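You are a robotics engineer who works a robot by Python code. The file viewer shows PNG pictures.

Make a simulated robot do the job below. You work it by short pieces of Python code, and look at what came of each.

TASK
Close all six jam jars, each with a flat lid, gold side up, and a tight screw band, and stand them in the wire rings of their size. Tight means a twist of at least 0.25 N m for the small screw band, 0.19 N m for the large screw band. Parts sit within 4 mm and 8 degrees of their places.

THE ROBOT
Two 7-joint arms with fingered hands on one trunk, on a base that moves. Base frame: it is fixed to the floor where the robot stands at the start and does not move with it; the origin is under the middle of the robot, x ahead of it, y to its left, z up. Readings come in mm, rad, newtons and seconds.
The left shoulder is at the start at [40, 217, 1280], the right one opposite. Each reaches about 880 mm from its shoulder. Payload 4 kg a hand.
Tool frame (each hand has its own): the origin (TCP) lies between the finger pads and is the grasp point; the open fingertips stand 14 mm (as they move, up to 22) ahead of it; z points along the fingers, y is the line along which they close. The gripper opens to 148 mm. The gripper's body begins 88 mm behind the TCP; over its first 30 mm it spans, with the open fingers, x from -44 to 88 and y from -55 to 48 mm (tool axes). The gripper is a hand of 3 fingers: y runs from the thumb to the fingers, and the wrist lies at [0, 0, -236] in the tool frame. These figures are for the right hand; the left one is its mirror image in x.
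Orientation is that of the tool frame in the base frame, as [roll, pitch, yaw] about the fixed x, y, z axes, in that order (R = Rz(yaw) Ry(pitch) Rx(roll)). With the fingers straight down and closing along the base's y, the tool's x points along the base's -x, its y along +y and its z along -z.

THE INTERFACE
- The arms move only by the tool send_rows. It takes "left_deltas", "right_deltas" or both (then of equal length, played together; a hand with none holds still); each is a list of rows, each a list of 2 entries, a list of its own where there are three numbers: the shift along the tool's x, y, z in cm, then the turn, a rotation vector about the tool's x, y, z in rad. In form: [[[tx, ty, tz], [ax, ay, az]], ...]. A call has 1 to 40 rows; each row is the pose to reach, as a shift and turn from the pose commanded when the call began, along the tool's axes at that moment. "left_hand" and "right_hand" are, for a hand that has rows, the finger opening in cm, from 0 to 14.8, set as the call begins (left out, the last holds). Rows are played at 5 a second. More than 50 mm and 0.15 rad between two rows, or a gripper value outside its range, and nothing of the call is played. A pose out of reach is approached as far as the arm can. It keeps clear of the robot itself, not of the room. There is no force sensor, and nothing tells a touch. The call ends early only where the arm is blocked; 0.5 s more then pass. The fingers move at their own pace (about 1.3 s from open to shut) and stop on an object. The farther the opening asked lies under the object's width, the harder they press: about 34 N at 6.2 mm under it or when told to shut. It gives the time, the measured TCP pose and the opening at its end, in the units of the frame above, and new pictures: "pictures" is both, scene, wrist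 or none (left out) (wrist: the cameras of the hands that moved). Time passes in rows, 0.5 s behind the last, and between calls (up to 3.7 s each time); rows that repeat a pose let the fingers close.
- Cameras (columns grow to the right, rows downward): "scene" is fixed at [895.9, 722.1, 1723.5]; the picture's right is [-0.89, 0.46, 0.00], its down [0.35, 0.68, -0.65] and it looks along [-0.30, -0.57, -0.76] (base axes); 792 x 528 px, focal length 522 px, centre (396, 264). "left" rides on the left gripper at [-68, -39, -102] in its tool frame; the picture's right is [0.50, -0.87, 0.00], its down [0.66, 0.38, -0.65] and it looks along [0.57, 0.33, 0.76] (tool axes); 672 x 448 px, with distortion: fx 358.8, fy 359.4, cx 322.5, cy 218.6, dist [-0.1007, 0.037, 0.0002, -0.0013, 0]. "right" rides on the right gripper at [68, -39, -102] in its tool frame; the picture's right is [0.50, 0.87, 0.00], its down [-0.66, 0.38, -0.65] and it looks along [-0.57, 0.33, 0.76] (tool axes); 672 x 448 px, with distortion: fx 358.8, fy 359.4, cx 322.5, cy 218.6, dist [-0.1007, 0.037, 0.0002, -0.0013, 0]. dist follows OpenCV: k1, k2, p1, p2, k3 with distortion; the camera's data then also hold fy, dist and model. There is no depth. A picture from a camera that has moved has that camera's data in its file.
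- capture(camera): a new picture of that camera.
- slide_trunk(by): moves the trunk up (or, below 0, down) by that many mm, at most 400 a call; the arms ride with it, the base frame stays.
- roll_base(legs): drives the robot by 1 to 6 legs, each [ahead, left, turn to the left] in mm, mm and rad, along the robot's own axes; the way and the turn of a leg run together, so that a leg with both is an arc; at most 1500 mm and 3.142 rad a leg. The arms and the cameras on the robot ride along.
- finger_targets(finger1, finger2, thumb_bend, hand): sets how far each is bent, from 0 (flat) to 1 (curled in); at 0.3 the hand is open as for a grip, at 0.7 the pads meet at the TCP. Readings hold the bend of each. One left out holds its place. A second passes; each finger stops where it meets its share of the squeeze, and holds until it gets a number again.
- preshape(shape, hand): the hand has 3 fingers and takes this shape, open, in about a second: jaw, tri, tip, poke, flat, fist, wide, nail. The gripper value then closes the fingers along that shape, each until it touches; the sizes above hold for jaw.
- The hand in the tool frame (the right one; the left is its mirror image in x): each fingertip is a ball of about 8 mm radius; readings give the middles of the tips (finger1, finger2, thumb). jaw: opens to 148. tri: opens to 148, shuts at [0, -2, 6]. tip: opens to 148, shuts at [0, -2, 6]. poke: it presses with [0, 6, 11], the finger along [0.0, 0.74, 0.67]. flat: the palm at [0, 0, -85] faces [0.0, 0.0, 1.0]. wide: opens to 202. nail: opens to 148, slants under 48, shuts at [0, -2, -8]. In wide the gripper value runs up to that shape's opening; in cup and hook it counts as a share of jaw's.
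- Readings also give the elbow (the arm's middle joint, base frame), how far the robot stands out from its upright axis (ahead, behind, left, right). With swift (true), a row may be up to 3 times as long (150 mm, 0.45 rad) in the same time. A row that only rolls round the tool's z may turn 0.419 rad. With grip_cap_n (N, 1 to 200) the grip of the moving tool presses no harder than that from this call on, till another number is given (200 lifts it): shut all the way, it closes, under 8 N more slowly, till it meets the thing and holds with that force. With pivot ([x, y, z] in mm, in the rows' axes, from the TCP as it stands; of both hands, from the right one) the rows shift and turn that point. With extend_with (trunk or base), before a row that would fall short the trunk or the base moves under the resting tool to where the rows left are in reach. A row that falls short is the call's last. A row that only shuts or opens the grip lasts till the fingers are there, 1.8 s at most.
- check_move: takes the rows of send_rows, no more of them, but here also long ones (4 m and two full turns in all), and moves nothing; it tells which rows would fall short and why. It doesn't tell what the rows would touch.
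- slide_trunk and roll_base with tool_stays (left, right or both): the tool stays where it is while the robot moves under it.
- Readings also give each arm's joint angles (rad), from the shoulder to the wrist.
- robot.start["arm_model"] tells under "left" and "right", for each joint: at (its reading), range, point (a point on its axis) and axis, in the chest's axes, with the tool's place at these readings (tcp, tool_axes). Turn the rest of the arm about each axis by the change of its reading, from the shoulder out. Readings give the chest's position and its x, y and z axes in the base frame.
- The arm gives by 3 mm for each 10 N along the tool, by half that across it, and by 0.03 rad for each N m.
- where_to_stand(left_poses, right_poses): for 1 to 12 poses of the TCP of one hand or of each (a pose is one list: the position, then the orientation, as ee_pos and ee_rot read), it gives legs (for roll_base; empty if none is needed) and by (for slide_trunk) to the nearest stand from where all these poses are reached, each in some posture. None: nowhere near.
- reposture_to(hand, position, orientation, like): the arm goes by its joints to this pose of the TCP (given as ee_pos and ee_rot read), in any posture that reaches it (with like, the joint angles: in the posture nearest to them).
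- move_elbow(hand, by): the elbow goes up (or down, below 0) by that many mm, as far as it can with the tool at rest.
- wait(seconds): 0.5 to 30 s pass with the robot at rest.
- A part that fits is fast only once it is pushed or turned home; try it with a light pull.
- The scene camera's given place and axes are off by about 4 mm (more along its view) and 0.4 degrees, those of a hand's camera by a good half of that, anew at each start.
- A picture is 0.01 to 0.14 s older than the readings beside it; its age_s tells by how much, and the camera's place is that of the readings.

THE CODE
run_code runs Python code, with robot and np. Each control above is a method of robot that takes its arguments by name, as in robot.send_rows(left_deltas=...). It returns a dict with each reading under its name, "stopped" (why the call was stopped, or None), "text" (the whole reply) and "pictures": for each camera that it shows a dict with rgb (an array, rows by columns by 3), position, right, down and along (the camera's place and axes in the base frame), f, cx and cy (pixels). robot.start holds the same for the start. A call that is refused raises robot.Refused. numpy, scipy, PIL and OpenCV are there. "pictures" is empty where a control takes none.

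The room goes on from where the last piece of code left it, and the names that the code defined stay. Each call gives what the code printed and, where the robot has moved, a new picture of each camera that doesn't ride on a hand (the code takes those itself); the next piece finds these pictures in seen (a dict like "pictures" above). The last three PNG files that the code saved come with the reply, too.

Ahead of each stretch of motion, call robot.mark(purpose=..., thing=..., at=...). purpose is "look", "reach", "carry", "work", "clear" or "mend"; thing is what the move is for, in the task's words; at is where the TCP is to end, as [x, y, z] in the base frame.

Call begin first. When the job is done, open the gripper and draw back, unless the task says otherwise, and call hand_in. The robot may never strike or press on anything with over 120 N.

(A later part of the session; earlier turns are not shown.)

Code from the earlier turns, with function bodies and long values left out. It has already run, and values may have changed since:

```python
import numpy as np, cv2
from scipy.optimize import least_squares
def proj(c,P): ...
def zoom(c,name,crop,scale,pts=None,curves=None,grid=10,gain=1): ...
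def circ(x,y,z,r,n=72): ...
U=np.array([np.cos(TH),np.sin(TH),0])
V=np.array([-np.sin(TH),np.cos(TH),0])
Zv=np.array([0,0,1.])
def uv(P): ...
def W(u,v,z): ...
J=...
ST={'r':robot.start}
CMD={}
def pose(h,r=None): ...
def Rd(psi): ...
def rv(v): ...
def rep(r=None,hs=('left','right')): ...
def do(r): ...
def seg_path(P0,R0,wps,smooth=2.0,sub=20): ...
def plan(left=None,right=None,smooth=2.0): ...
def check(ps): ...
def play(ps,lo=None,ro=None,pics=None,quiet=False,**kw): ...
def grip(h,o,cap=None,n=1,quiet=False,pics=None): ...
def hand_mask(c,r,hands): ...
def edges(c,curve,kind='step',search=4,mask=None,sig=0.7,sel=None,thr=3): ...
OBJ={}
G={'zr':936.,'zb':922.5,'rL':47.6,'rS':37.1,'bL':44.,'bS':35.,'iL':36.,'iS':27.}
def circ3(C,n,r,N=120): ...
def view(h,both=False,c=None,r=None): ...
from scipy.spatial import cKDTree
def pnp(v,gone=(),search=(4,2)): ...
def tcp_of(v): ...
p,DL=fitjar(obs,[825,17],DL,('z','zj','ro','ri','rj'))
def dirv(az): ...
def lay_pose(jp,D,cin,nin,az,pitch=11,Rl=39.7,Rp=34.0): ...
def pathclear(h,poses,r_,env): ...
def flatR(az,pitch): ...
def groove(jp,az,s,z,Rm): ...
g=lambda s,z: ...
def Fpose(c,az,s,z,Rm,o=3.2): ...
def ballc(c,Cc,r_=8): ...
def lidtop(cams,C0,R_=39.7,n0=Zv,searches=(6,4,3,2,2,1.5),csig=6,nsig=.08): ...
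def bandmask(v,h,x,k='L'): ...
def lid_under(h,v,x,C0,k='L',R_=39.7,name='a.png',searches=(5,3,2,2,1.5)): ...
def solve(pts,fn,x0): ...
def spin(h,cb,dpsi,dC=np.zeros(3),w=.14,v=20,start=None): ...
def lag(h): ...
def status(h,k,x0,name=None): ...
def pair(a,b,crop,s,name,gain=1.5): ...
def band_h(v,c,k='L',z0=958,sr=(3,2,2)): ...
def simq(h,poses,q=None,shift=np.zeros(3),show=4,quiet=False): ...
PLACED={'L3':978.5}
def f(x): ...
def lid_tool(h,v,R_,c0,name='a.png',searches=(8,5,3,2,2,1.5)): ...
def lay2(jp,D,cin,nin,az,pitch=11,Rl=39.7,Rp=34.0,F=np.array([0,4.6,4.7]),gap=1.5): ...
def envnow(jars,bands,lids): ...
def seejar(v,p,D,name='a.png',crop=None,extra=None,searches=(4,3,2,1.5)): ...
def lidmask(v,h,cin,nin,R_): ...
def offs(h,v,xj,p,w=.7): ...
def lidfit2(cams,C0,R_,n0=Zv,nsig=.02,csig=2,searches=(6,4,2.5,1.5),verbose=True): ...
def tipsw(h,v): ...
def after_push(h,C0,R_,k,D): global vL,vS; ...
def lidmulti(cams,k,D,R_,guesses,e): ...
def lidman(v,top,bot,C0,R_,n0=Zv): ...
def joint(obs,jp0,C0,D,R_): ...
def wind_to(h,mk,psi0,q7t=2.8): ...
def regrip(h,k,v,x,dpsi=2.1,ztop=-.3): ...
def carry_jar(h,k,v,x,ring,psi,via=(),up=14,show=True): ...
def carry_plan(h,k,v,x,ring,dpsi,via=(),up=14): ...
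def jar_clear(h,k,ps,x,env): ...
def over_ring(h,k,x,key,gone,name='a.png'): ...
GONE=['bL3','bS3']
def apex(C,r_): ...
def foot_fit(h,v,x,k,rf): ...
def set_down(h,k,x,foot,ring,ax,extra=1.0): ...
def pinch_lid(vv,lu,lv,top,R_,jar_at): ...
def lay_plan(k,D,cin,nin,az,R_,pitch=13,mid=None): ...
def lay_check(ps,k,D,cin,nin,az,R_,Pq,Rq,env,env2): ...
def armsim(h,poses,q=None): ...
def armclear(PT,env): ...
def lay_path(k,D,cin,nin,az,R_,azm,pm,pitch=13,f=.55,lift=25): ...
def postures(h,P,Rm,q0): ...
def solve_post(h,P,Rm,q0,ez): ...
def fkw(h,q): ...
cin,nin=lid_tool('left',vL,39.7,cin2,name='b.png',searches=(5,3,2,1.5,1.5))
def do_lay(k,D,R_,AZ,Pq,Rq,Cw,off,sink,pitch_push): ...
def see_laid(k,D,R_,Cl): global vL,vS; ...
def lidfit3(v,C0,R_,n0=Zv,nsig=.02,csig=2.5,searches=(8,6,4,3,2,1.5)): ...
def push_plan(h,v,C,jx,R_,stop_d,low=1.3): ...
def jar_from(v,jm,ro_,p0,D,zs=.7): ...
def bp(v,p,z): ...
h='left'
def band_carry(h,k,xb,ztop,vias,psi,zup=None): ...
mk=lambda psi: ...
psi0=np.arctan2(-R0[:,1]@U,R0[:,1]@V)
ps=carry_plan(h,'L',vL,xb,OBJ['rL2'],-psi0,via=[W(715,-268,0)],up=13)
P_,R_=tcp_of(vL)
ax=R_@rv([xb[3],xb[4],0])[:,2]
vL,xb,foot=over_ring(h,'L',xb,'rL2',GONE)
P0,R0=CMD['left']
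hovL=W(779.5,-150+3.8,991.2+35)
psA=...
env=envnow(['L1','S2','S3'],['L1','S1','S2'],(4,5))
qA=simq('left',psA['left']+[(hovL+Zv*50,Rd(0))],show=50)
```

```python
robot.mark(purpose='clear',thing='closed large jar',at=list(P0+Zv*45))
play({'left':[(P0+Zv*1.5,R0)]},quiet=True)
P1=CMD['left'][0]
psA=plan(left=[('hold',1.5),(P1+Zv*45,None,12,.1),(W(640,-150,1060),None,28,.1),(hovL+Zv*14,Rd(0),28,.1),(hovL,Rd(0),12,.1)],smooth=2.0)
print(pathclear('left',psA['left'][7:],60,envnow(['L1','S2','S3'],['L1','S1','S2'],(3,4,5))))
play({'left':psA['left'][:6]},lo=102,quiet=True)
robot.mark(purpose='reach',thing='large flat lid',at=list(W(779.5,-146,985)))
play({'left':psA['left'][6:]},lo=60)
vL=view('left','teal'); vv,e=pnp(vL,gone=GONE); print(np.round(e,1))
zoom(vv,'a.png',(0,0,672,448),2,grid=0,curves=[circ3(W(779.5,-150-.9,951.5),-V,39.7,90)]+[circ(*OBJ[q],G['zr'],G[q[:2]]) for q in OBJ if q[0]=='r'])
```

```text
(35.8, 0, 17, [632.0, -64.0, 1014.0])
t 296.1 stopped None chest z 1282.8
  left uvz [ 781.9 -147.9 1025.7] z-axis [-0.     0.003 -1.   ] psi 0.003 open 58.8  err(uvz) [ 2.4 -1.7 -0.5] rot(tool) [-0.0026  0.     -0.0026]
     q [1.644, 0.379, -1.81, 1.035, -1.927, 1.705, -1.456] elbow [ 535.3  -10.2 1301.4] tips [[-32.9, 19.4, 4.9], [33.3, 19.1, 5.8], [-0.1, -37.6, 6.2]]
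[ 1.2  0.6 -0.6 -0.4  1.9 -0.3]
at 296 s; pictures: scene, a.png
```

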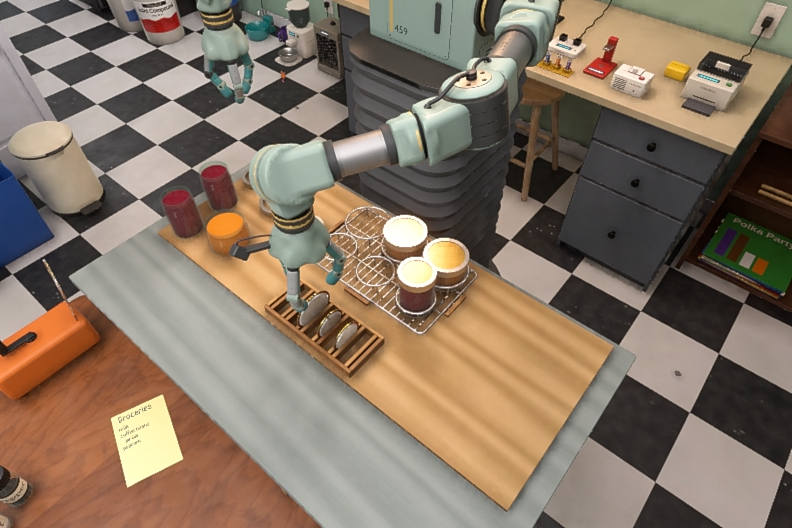

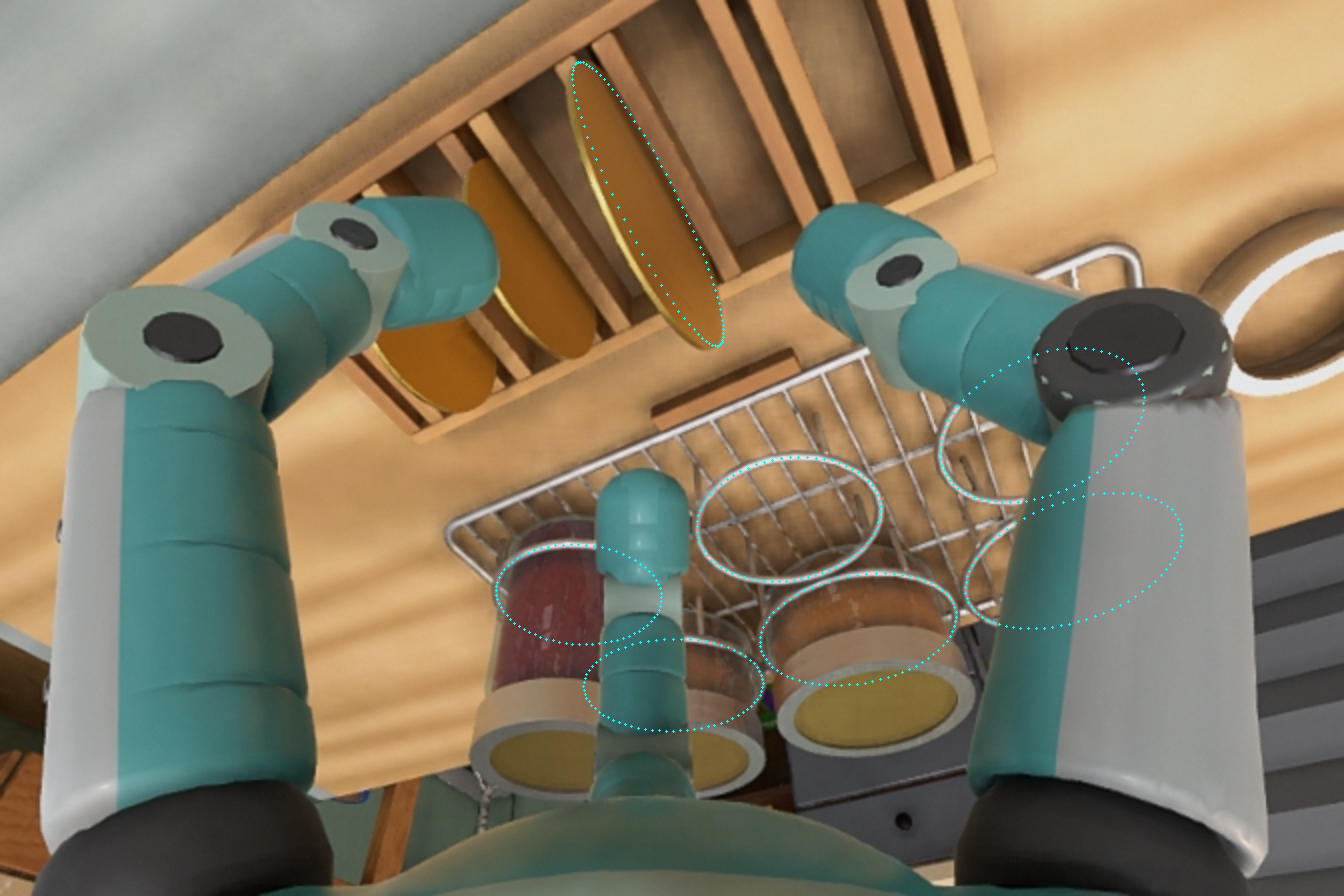

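```python
def racklid(v,c0,R_,tilt=.05,name='a.png',searches=(8,5,3,2,2,1.5)):
    a=np.linspace(0,2*np.pi,150,endpoint=False); m=np.maximum(v['mask'],hand_mask(v,v['r'],(v['h'],))*0)
    def fr(x):
        n=-V+x[3]*U+x[4]*Zv; n/=np.linalg.norm(n); e1=np.cross(n,Zv);e1/=np.linalg.norm(e1); return n,e1,np.cross(n,e1)
    def cur(x):
        n,e1,e2=fr(x); rad=np.outer(np.cos(a),e1)+np.outer(np.sin(a),e2); X=x[:3]+R_*rad
        side=(rad*(v['position']-X)).sum(1)>0
        return X+np.where(side,-.9,.9)[:,None]*n
    x=np.r_[c0,0,tilt];xi=x.copy()
    for sr in searches:
        X=cur(x); i,p,nn=edges(v,X,'step',sr,m,sel=X[:,2]>925,thr=4)
        def f(x):
            e=((proj(v,cur(x)[i])-p)*nn).sum(1)/(.15*sr)
            return np.r_[np.sign(e)*np.sqrt(np.log1p(e*e))*.5,(x[3:]-xi[3:])/[.03,.05],(x[:3]-xi[:3])/[3,3,.7]]
        x=least_squares(f,x).x
    n=fr(x)[0]; X=cur(x); top=x[:3]+(R_-10)*(Zv-n*n[2])
    print('centre',uv(x[:3]),'normal',uv(n*100),'at pinch',uv(top),len(i))
    q=proj(v,X); zoom(v,name,(int(q[:,0].min())-40,max(0,int(q[:,1].min())-15),int(q[:,0].max())+40,int(q[:,1].max())+15),5,grid=0,curves=[X[::2]])
    return uv(x[:3]),uv(top)
c_,t_=racklid(vv,W(779.5,-149.5,951.3),39.7)
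```

```text
centre [ 779.3 -150.1  951. ] normal [ -0.8 -99.8   5.6] at pinch [ 779.3 -148.4  980.6] 103
at 296 s; pictures: a.png
```

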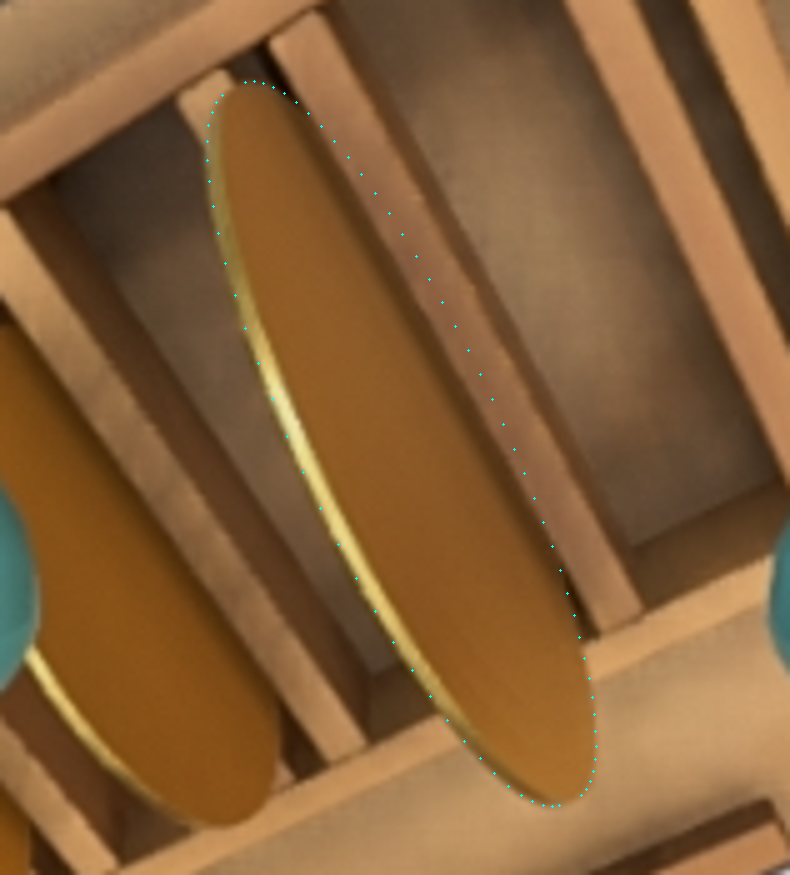

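```python
vL,cin,nin=pinch_lid(vv,779.3,-149.7,990.9,39.7,np.r_[J['L1'],972]); rep(hs=['left'])
env=envnow(['L1','S2','S3'],['L1','S1','S2'],(4,5)); env2=envnow(['S2','S3'],['L1','S1','S2'],(4,5))
for az,azm,pm,pitch in ((-68,-72,45,15),(-72,-75,45,15),(-76,-78,45,15),(-84,-84,45,15)):
    ps,Pq,Rq,Cw=lay_path('L1',DL,cin,nin,az,39.7,azm,pm,pitch)
    ext=[(Pq,Rq),(Fpose(J['L1'],az,47,DL['z']-3,flatR(az,16)),flatR(az,16))]
    check({'left':ps['left']+ext})
    Q,E,PT=armsim('left',ps['left']+ext)
    print(az,'q',Q[-1].round(2),'elbow',uv(PT[-1][0]),'arm hover',armclear(PT[:-2],env),'arm',armclear(PT,env),pathclear('left',ps['left']+ext,10,env2))
```

```text
at pinch [ 778.9 -146.5  985.5] wanted [ 779.3 -145.9  984.4]
[[-6.0, 5.0, 4.8], [5.9, 5.6, 4.9], [-0.1, -10.3, 5.6]]
lid in tool [-1.3 -3.8 33.3] [-0.    -1.     0.008] 83 0.15
t 302.8 stopped None chest z 1282.8
  left uvz [ 778.6 -147.2 1076.2] z-axis [-0.     0.003 -1.   ] psi 0.003 open 1.7  err(uvz) [ 0.9 -3.1  1. ] rot(tool) [-0.0026  0.     -0.0026]
     q [1.735, 0.386, -1.827, 1.049, -1.899, 1.782, -1.491] elbow [ 530.6   -7.9 1332.2] tips [[-6.0, 5.0, 4.8], [5.9, 5.6, 4.9], [-0.2, -9.1, 5.8]]
17 rows; every row is in reach
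left fingertips at the last pose, as now bent (base frame): [[831.0, -68.0, 967.0], [822.0, -77.0, 967.0], [830.0, -76.0, 980.0]]
-68 q [ 0.79  0.44 -1.05  1.45 -1.54  0.54 -1.06] elbow [ 438.8   13.  1052.8] arm hover 30.2 arm 15.0 (27.5, 16, 55, [662.0, -252.0, 938.0])
17 rows; every row is in reach
left fingertips at the last pose, as now bent (base frame): [[834.0, -66.0, 967.0], [824.0, -74.0, 967.0], [832.0, -74.0, 980.0]]
-72 q [ 0.8   0.41 -1.01  1.37 -1.43  0.67 -1.27] elbow [ 444.3    4.5 1054.2] arm hover 22.6 arm 16.1 (30.4, 16, 55, [665.0, -247.0, 938.0])
17 rows; every row is in reach
left fingertips at the last pose, as now bent (base frame): [[836.0, -65.0, 967.0], [827.0, -72.0, 967.0], [835.0, -72.0, 980.0]]
-76 q [ 0.83  0.38 -1.    1.27 -1.36  0.8  -1.44] elbow [ 453.    -4.3 1059.7] arm hover 17.8 arm 9.9 (34.0, 16, 23, [655.0, -341.0, 924.0])
17 rows; every row is in reach
left fingertips at the last pose, as now bent (base frame): [[843.0, -62.0, 967.0], [832.0, -67.0, 967.0], [840.0, -69.0, 980.0]]
-84 q [ 0.91  0.32 -1.02  1.04 -1.26  1.05 -1.73] elbow [ 475.8  -26.9 1078.3] arm hover 18.5 arm 7.5 (35.2, 16, 57, [766.0, -112.0, 967.0])
at 303 s; pictures: scene, a.png
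```

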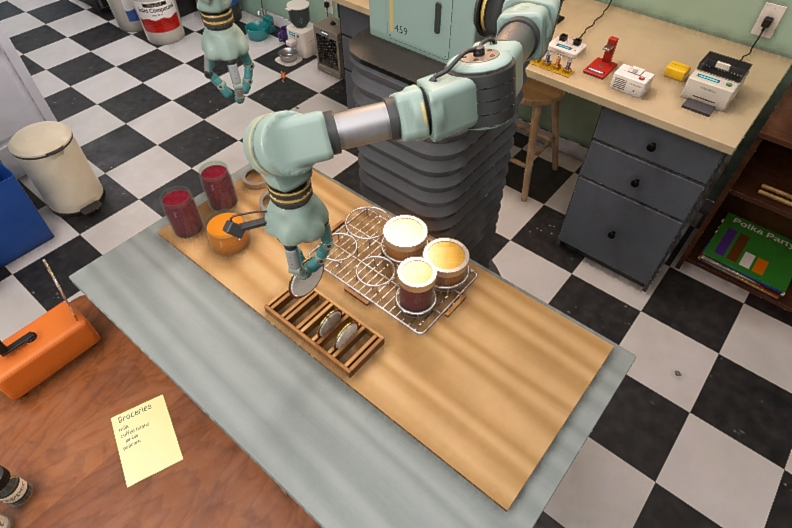

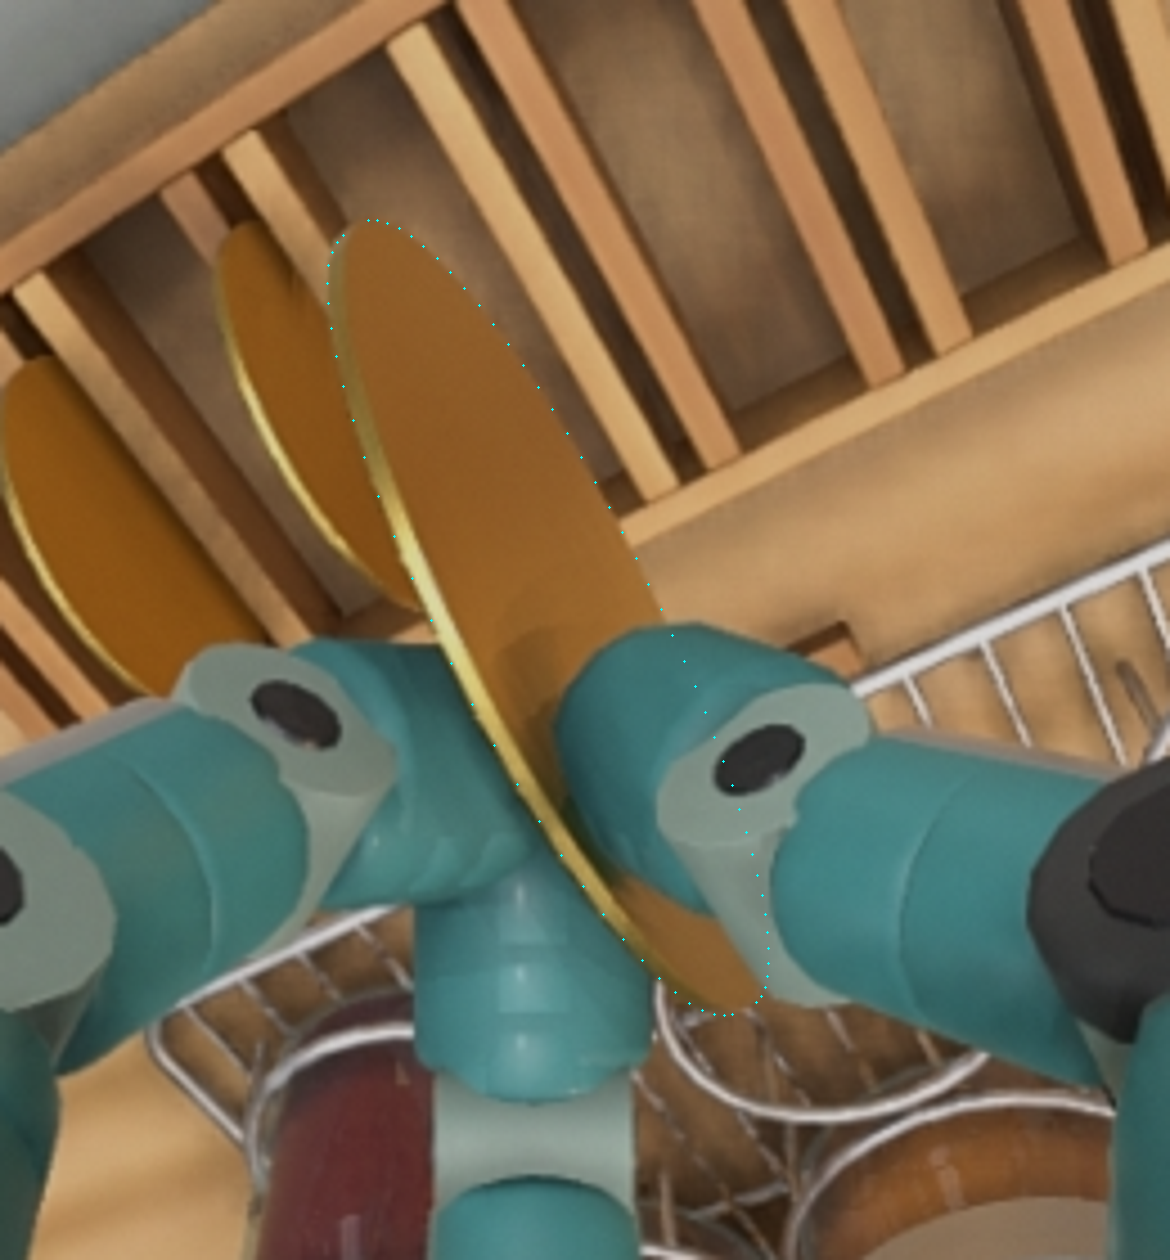

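```python
AZ=-70;k='L1';D=DL;R_=39.7
Pq,Rq,d_,Cw=lay_pose(J[k],D,cin,nin,AZ,pitch=15,Rl=R_,Rp=R_-5.7)
P0,R0=CMD['left']; hov=Pq+Zv*42-dirv(AZ)*10+(P0-pose('left')[0])*.7
ps=plan(left=[(P0*.45+hov*.55+Zv*28,flatR(-73,45),26,.13),(hov+Zv*14,Rq,26,.13),(hov,Rq,14,.1)],smooth=3)
check(ps); Q,E,PT=armsim('left',ps['left']); print(armclear(PT,env))
play(ps)
def armnow(h,env):
    r=ST['r']; P,Rm=pose(h); return armclear([(np.array(r[h+'_elbow']),P-Rm[:,2]*236)],env)
print('arm clearance',armnow('left',env))
vL=view('left','teal'); cin,nin=lid_tool('left',vL,R_,cin,name='b.png')
xj=seejar(vL,J[k],D,extra=lidmask(vL,'left',cin,nin,R_))
```

```text
15 rows; every row is in reach
left fingertips at the last pose, as now bent (base frame): [[823.0, -59.0, 1015.0], [814.0, -67.0, 1015.0], [821.0, -66.0, 1028.0]]
32.4
t 306.1 stopped None chest z 1284.8
  left uvz [ 728.7 -373.8 1020.4] z-axis [ 0.33  -0.91  -0.251] psi 0.340 open 1.8  err(uvz) [ 2.8 -0.8  0.3] rot(tool) [-0.0009  0.0009  0.0021]
     q [0.824, 0.487, -1.009, 1.557, -1.581, 0.609, -0.984] elbow [ 443.6   32.8 1072.5] tips [[-5.1, 4.6, 4.6], [5.2, 4.3, 5.5], [-0.2, -9.1, 5.8]]
arm clearance 32.3
lid in tool [-1.6 -4.2 32.3] [-0.016 -0.999  0.048] 99 0.26
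jar [ 750.4 -431.6  968.7] shift [ 1.4  1.4 -0.3] [44, 32]
at 306 s; pictures: scene, b.png, a.png
```

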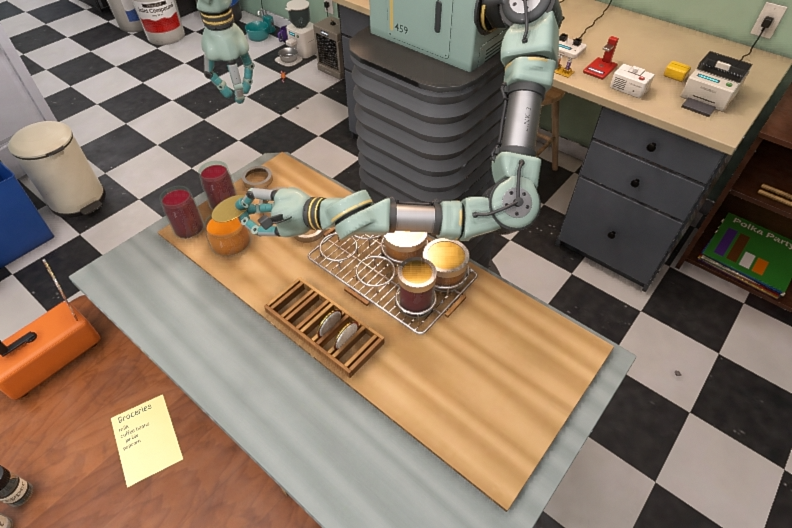

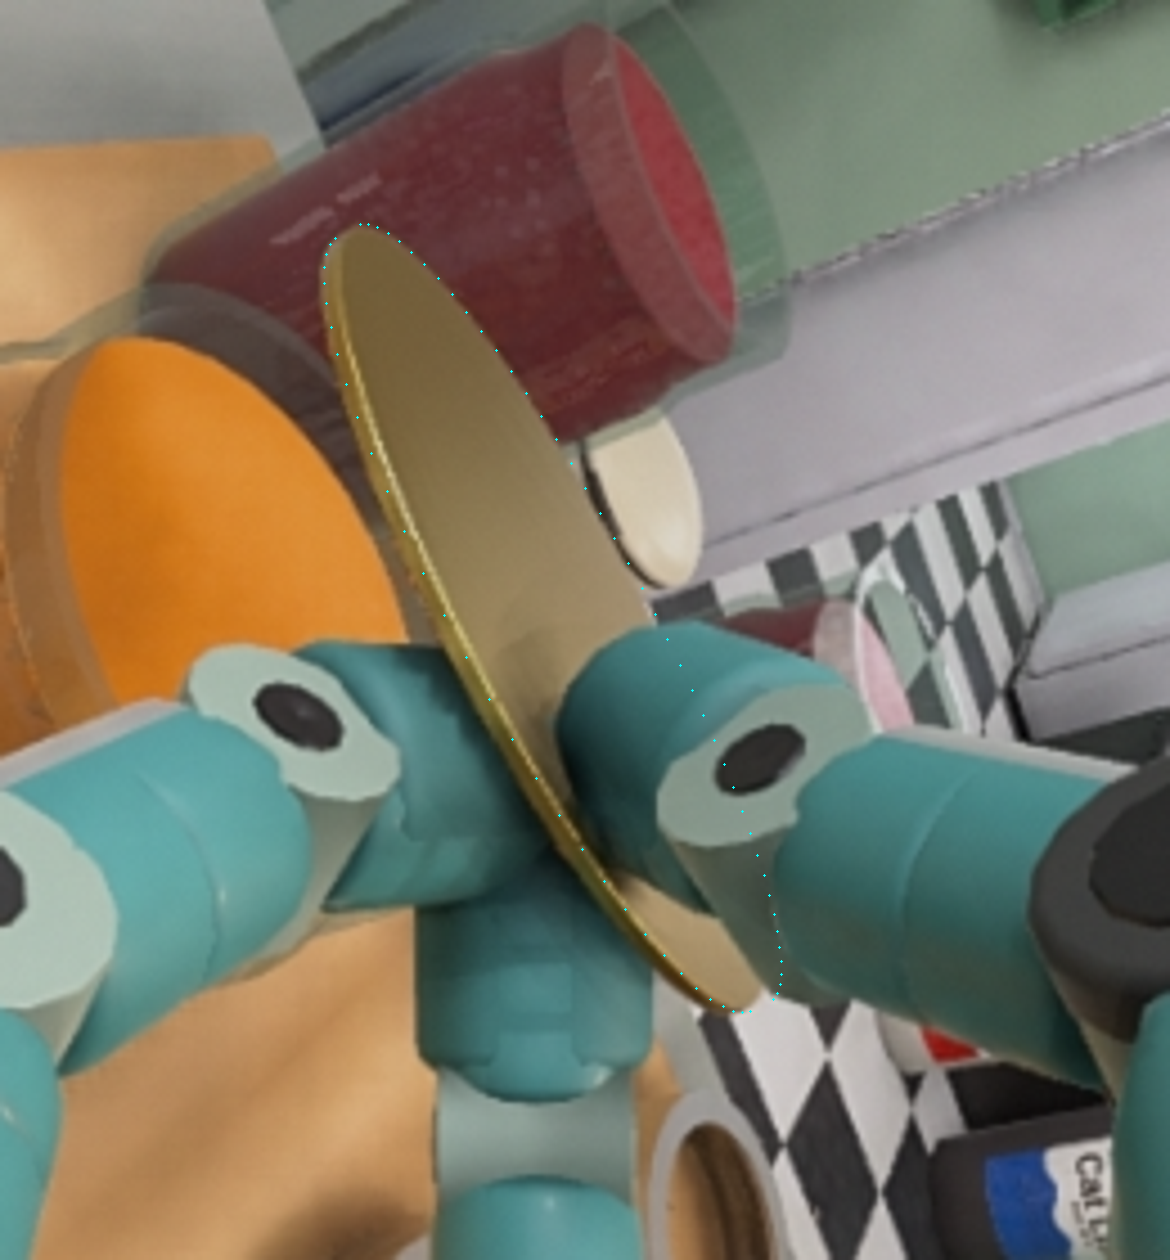

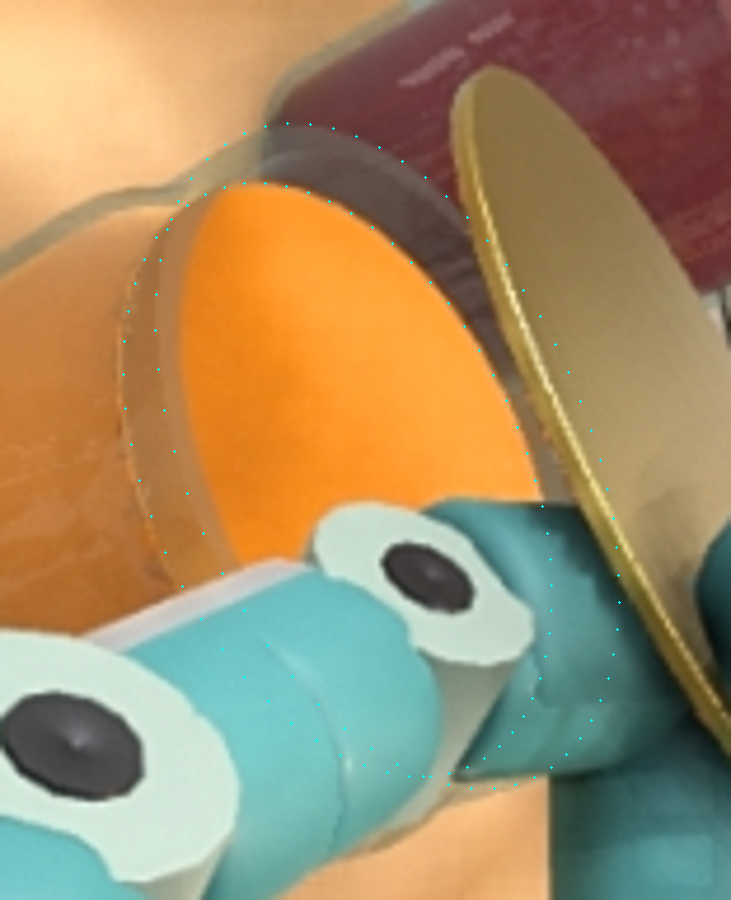

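```python
vR=view('right','teal')
xr=seejar(vR,xj[:2],D,name='c.png')
J['L1']=W(750,-432,0)[:2]
Pq,Rq,d_,Cw=lay_pose(J[k],D,cin,nin,AZ,pitch=16,Rl=R_,Rp=R_-5.7); off=offs('left',vL,xj,J[k]); print(uv(Pq),d_,uv(Cw),uv(off),np.degrees(np.arcsin(-Rq[2,2])))
Rg=flatR(AZ,17)
pp=seg_path(*CMD['left'],[(Pq+off,Rq,9,.1),(Fpose(Cw,AZ,R_+11.5,D['z']-5,Rg),Rg,7,.06),(Fpose(J[k],AZ,R_+7,D['z']-3,Rg),Rg,7,.06)],1)
Q,E,PT=armsim('left',pp); print([armclear([p],env) for p in PT],[uv(p[0]) for p in PT][-1],[uv(p[1]) for p in PT][-1]); check({'left':pp})
t=cKDTree(env); L_=np.linspace(*PT[-1],12); print(np.round(t.query(L_)[0]))
```

```text
jar [ 749.9 -432.9  970.3] shift [-0.5 -1.2  1.3] [113, 92]
[ 730.7 -383.5  977.8] 19.750845570429362 [ 743.2 -413.4  974.5] [-1.6  0.6 -0.9] 13.225175416302791
[np.float64(30.1), np.float64(26.1), np.float64(22.9), np.float64(20.7), np.float64(12.3), np.float64(9.1), np.float64(11.9), np.float64(13.3), np.float64(11.8), np.float64(14.7), np.float64(17.2), np.float64(19.3), np.float64(19.7)] [ 441.1    6.6 1054.2] [ 655.4 -172.  1041.4]
13 rows; every row is in reach
left fingertips at the last pose, as now bent (base frame): [[832.0, -67.0, 967.0], [825.0, -74.0, 967.0], [832.0, -74.0, 980.0]]
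[100.  85.  76.  72.  71.  70.  69.  68.  68.  73.  84. 101.]
at 306 s; pictures: scene, c.png
```

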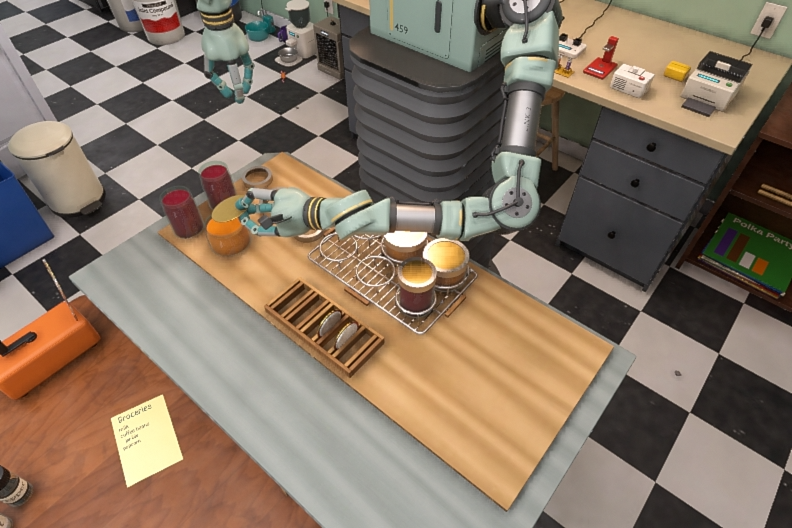

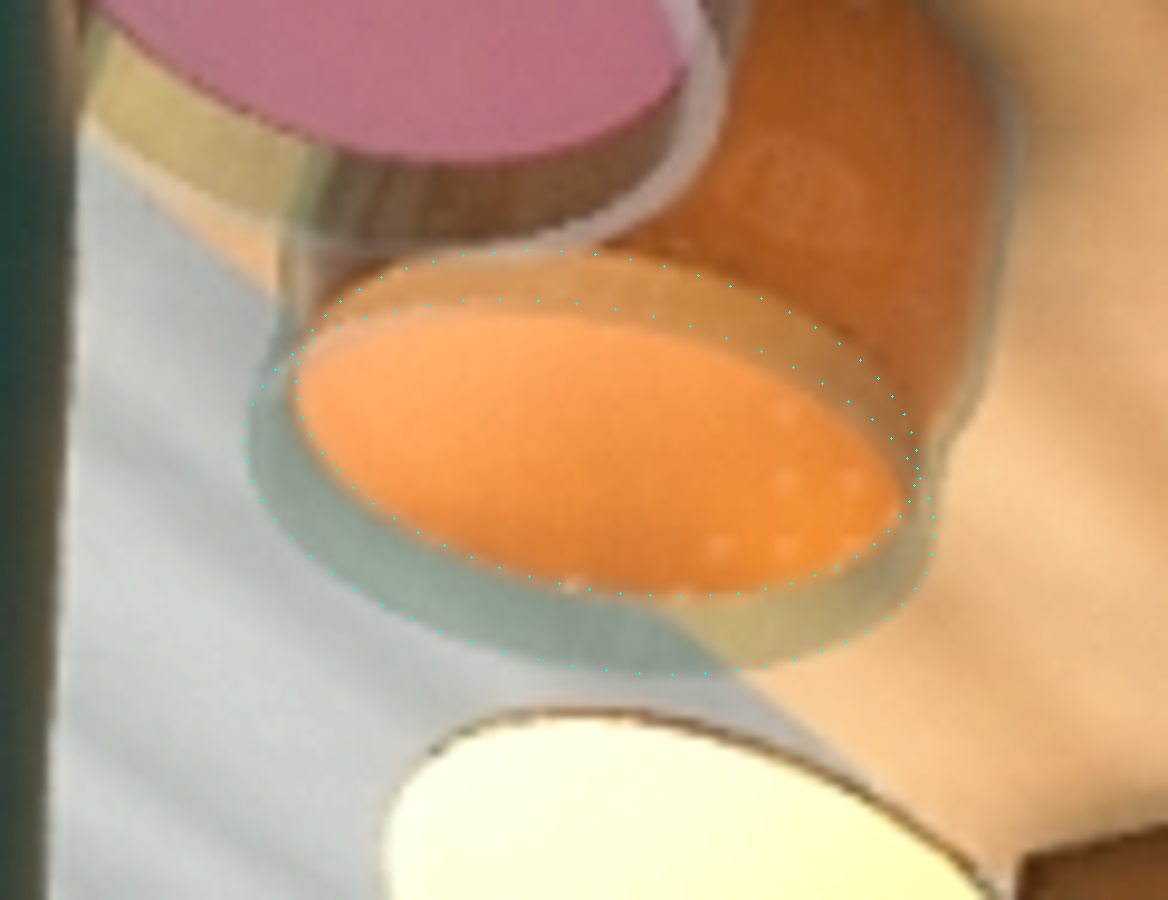

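```python
do(robot.move_elbow(hand='left',by=50)); rep(hs=['left']); print(ST['r']['text'][:200])
print('arm clearance',armnow('left',env))
vL=view('left','teal'); cin,nin=lid_tool('left',vL,R_,cin,name=None)
xj=seejar(vL,J[k],D,extra=lidmask(vL,'left',cin,nin,R_))
Pq,Rq,d_,Cw=lay_pose(J[k],D,cin,nin,AZ,pitch=15,Rl=R_,Rp=R_-5.7); off=offs('left',vL,xj,J[k]); print(uv(Pq),d_,uv(Cw),uv(off),np.degrees(np.arcsin(-Rq[2,2])))
Rg=flatR(AZ,16)
pp=seg_path(*CMD['left'],[(Pq+off,Rq,9,.1),(Fpose(Cw,AZ,R_+11.5,D['z']-5,Rg),Rg,7,.06),(Fpose(J[k],AZ,R_+7,D['z']-3,Rg),Rg,7,.06)],1)
Q,E,PT=armsim('left',pp); print([float(armclear([p],env)) for p in PT]); check({'left':pp})
```

```text
t 307.3 stopped None chest z 1283.8
  left uvz [ 728.6 -373.9 1020. ] z-axis [ 0.33  -0.91  -0.251] psi 0.340 open 1.8  err(uvz) [ 2.6 -0.8 -0.1] rot(tool) [-0.0009  0.0009  0.0021]
     q [1.007, 0.555, -1.325, 1.56, -1.197, 0.363, -1.075] elbow [ 463.1   53.2 1118.7] tips [[-5.1, 4.6, 4.6], [5.2, 4.3, 5.5], [-0.2, -9.1, 5.8]]
time: 307.3
left_ee_pos: [816.8, -59.0, 1020.0]
left_ee_rot: [-1.825, 0.002, -2.392]
left_opening: 1.8
left_shape: jaw
left_bend: [0.71, 0.71, 0.69]
left_fingertips: [[-5.1, 4.6, 4.6], [5.2, 4.3, 5.5]
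arm clearance 40.5
lid in tool [-1.5 -4.1 32.5] [-0.019 -0.999  0.049] 95 0.26
jar [ 750.4 -431.5  968.8] shift [ 0.4  0.5 -0.2] [44, 31]
[ 730.8 -383.4  977.2] 19.604486227108275 [ 743.3 -413.6  974.3] [-1.6  0.7 -0.4] 12.195237026202266
[35.8, 28.9, 23.0, 18.3, 15.2, 13.3, 11.7, 9.9, 9.0, 11.9, 14.5, 17.1, 18.6]
13 rows; every row is in reach
left fingertips at the last pose, as now bent (base frame): [[832.0, -67.0, 967.0], [825.0, -74.0, 967.0], [832.0, -74.0, 980.0]]
at 307 s; pictures: scene, a.png
```

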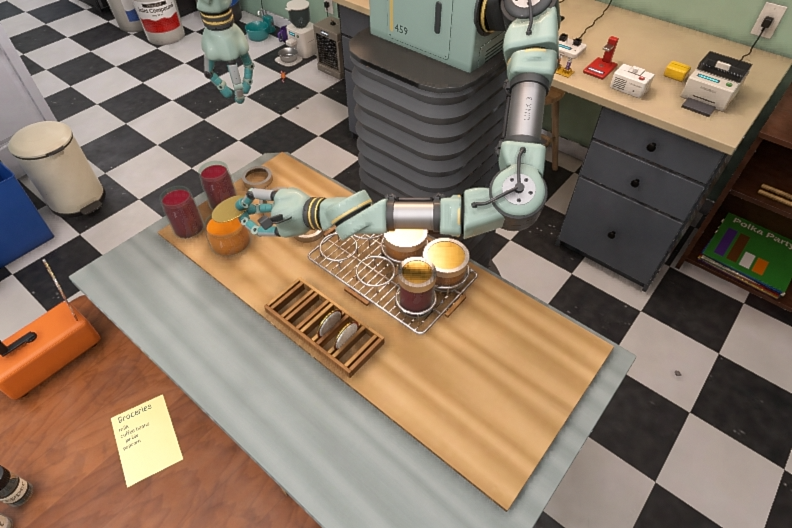

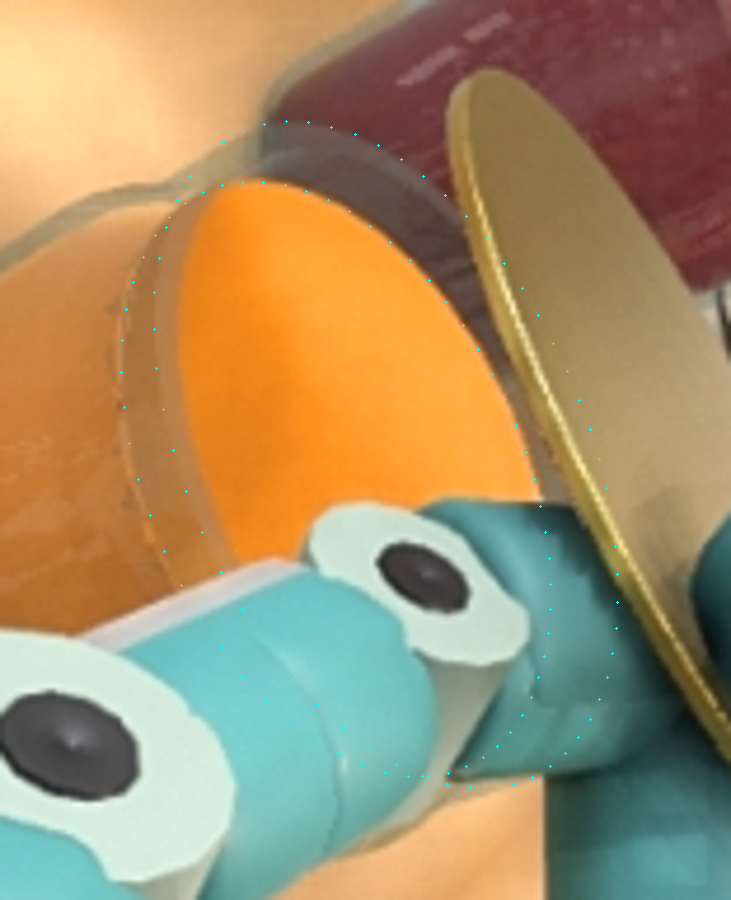

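```python
for az in (-64,-67,-70):
    Pq,Rq,d_,Cw=lay_pose(J[k],D,cin,nin,az,pitch=16,Rl=R_,Rp=R_-5.7); Rg=flatR(az,17)
    pp=seg_path(*CMD['left'],[(Pq+off,Rq,9,.1),(Fpose(Cw,az,R_+11.5,D['z']-5,Rg),Rg,7,.06),(Fpose(J[k],az,R_+7,D['z']-3,Rg),Rg,7,.06)],1)
    Q,E,PT=armsim('left',pp); print(az,min(float(armclear([p],env)) for p in PT),Q[:,4].round(2),Q[:,5].min().round(2))
AZ=-67
Pq,Rq,d_,Cw=lay_pose(J[k],D,cin,nin,AZ,pitch=16,Rl=R_,Rp=R_-5.7)
Cl=do_lay(k,D,R_,AZ,Pq,Rq,Cw,off,9,17)
print('arm clearance',armnow('left',env))
if Cl is not None: C,n,xj=see_laid(k,D,R_,Cl)
```

```text
-64 17.2 [-1.19 -1.2  -1.21 -1.22 -1.22 -1.23 -1.23 -1.23 -1.23 -1.23 -1.23 -1.23
 -1.22] 0.08
-67 16.9 [-1.19 -1.19 -1.18 -1.18 -1.18 -1.18 -1.19 -1.2  -1.21 -1.21 -1.22 -1.22
 -1.22] 0.29
-70 11.6 [-1.18 -1.17 -1.16 -1.15 -1.15 -1.15 -1.15 -1.16 -1.17 -1.18 -1.18 -1.18
 -1.18] 0.39
lay error [-1.1 -0.1  0.3] q5 -1.203
t 313.8 stopped None chest z 1283.1
  left uvz [ 721.1 -365.9  976.6] z-axis [ 0.373 -0.879 -0.297] psi 0.387 open 6.0  err(uvz) [ 1.4 -2.4  2.3] rot(tool) [-0.0045  0.0006  0.0044]
     q [0.988, 0.565, -1.417, 1.557, -1.204, 0.244, -1.026] elbow [ 459.4   56.1 1107.8] tips [[-6.5, 3.0, 4.3], [6.4, 3.0, 4.8], [-0.2, -8.0, 3.6]]
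arm clearance 23.0
lid top [ 741.4 -414.2  972.9] normal [-0.3 -0.3] [(50, 0.17), (16, 0.13)]
jar [ 750.2 -430.4  969. ] shift [0.2 1.6 0. ] [21, 38]
tips [[728.1, -365.8, 970.2], [716.4, -371.2, 970.0], [723.3, -370.6, 980.9]] lid off [-8.7 16.2  3.9] cam-read [-0.2  0.6 -2.3]
at 314 s; pictures: scene, c.png, a.png
```

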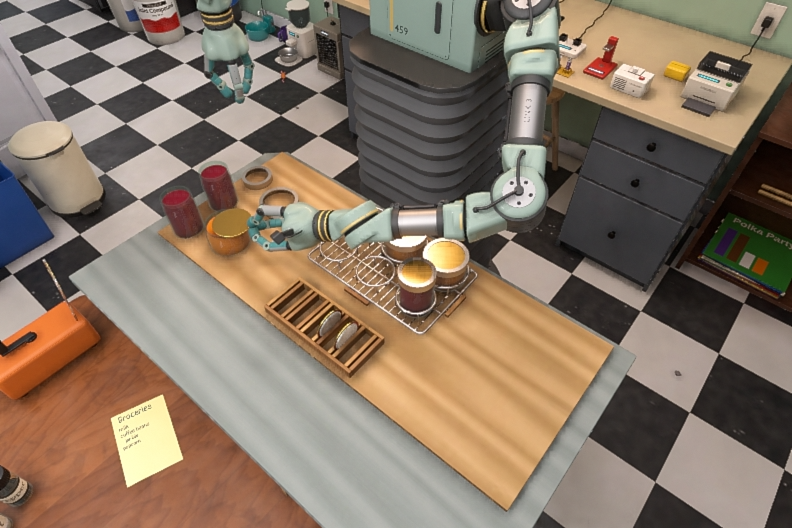

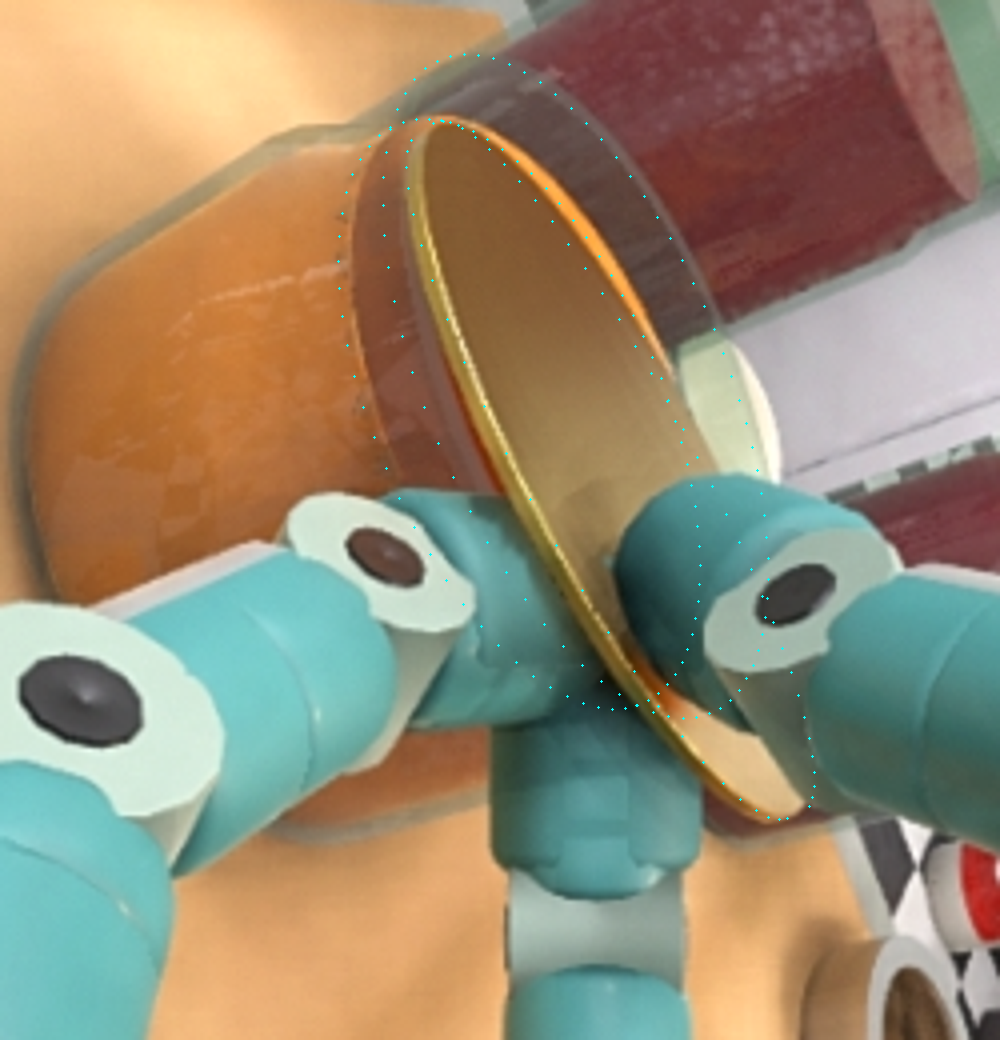

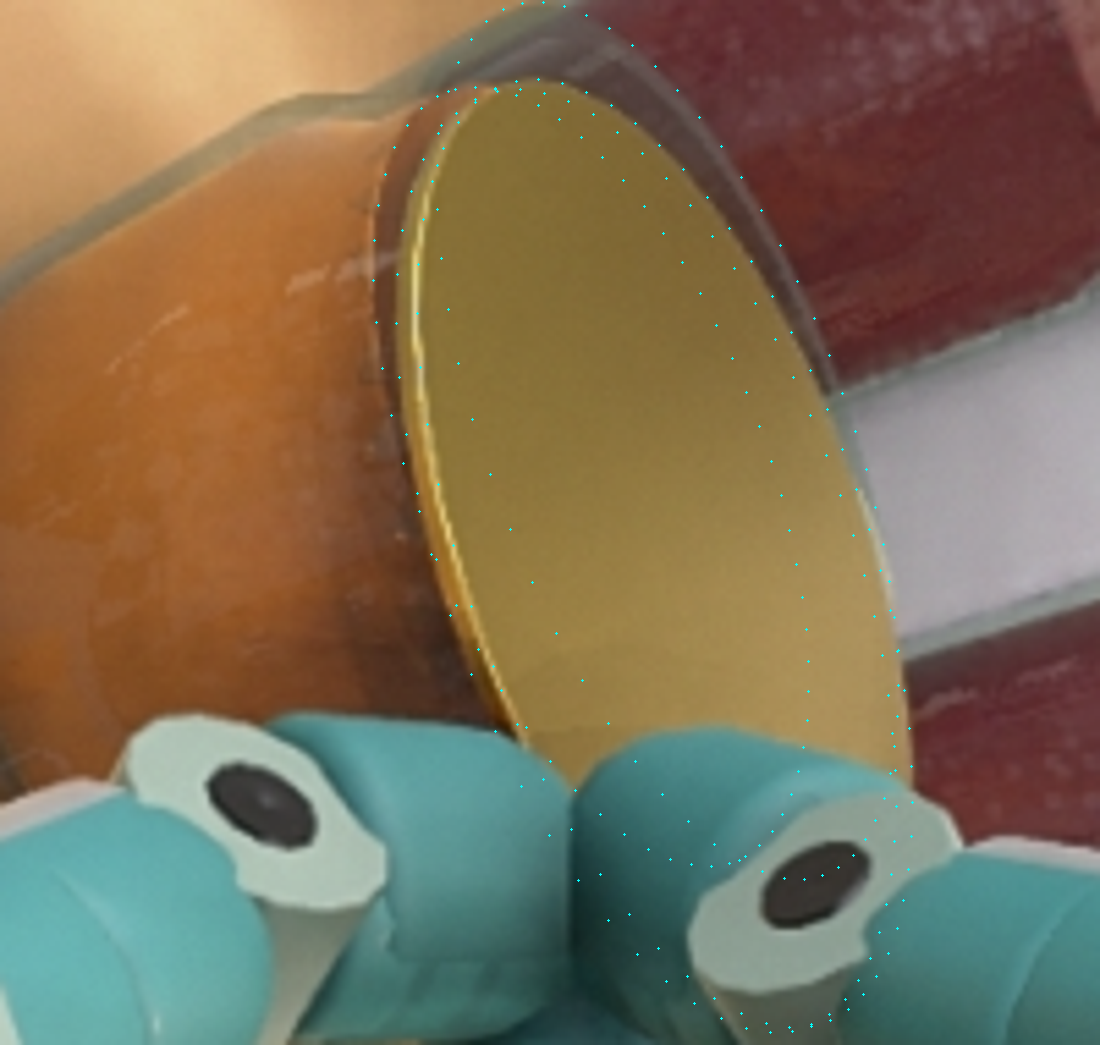

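```python
print(ST['r']['left_bend'])
grip('left',4.6,10,n=2); print(ST['r']['left_bend'])
C,n,xj=see_laid(k,D,R_,C)
vR=view('right','teal'); C2,n2=lidtop([vL,vR],C,R_,searches=(4,3,2,1.5))
zoom(vR,'b.png',(170,290,270,380),10,curves=[circ3(C2,n2,R_,60)],grid=0)
```

```text
[0.71, 0.71, 0.69]
t 314.3 stopped None chest z 1283.1
  left uvz [ 721.  -365.9  976.4] z-axis [ 0.373 -0.879 -0.296] psi 0.391 open 3.3  err(uvz) [ 1.3 -2.3  2.1] rot(tool) [-0.0035 -0.0001  0.0031]
     q [0.986, 0.565, -1.417, 1.557, -1.204, 0.244, -1.026] elbow [ 459.4   56.1 1107.8] tips [[-9.0, 4.6, 6.6], [7.8, 5.2, 5.5], [-0.1, -10.4, 5.9]]
[0.69, 0.69, 0.69]
lid top [ 741.5 -414.5  972.9] normal [-0.3 -0.2] [(48, 0.16), (20, 0.14)]
jar [ 750.2 -430.6  969.1] shift [0.2 1.4 0.1] [22, 36]
tips [[731.1, -366.4, 967.9], [715.2, -371.8, 967.6], [724.3, -373.3, 982.4]] lid off [-8.7 16.   3.8] cam-read [-0.2  0.6 -2.2]
lid top [ 741.4 -414.9  972.6] normal [-1.3 -0.3] tilt 0.8 [(71, 0.17), (99, 0.37)]
at 314 s; pictures: scene, a.png, b.png
```

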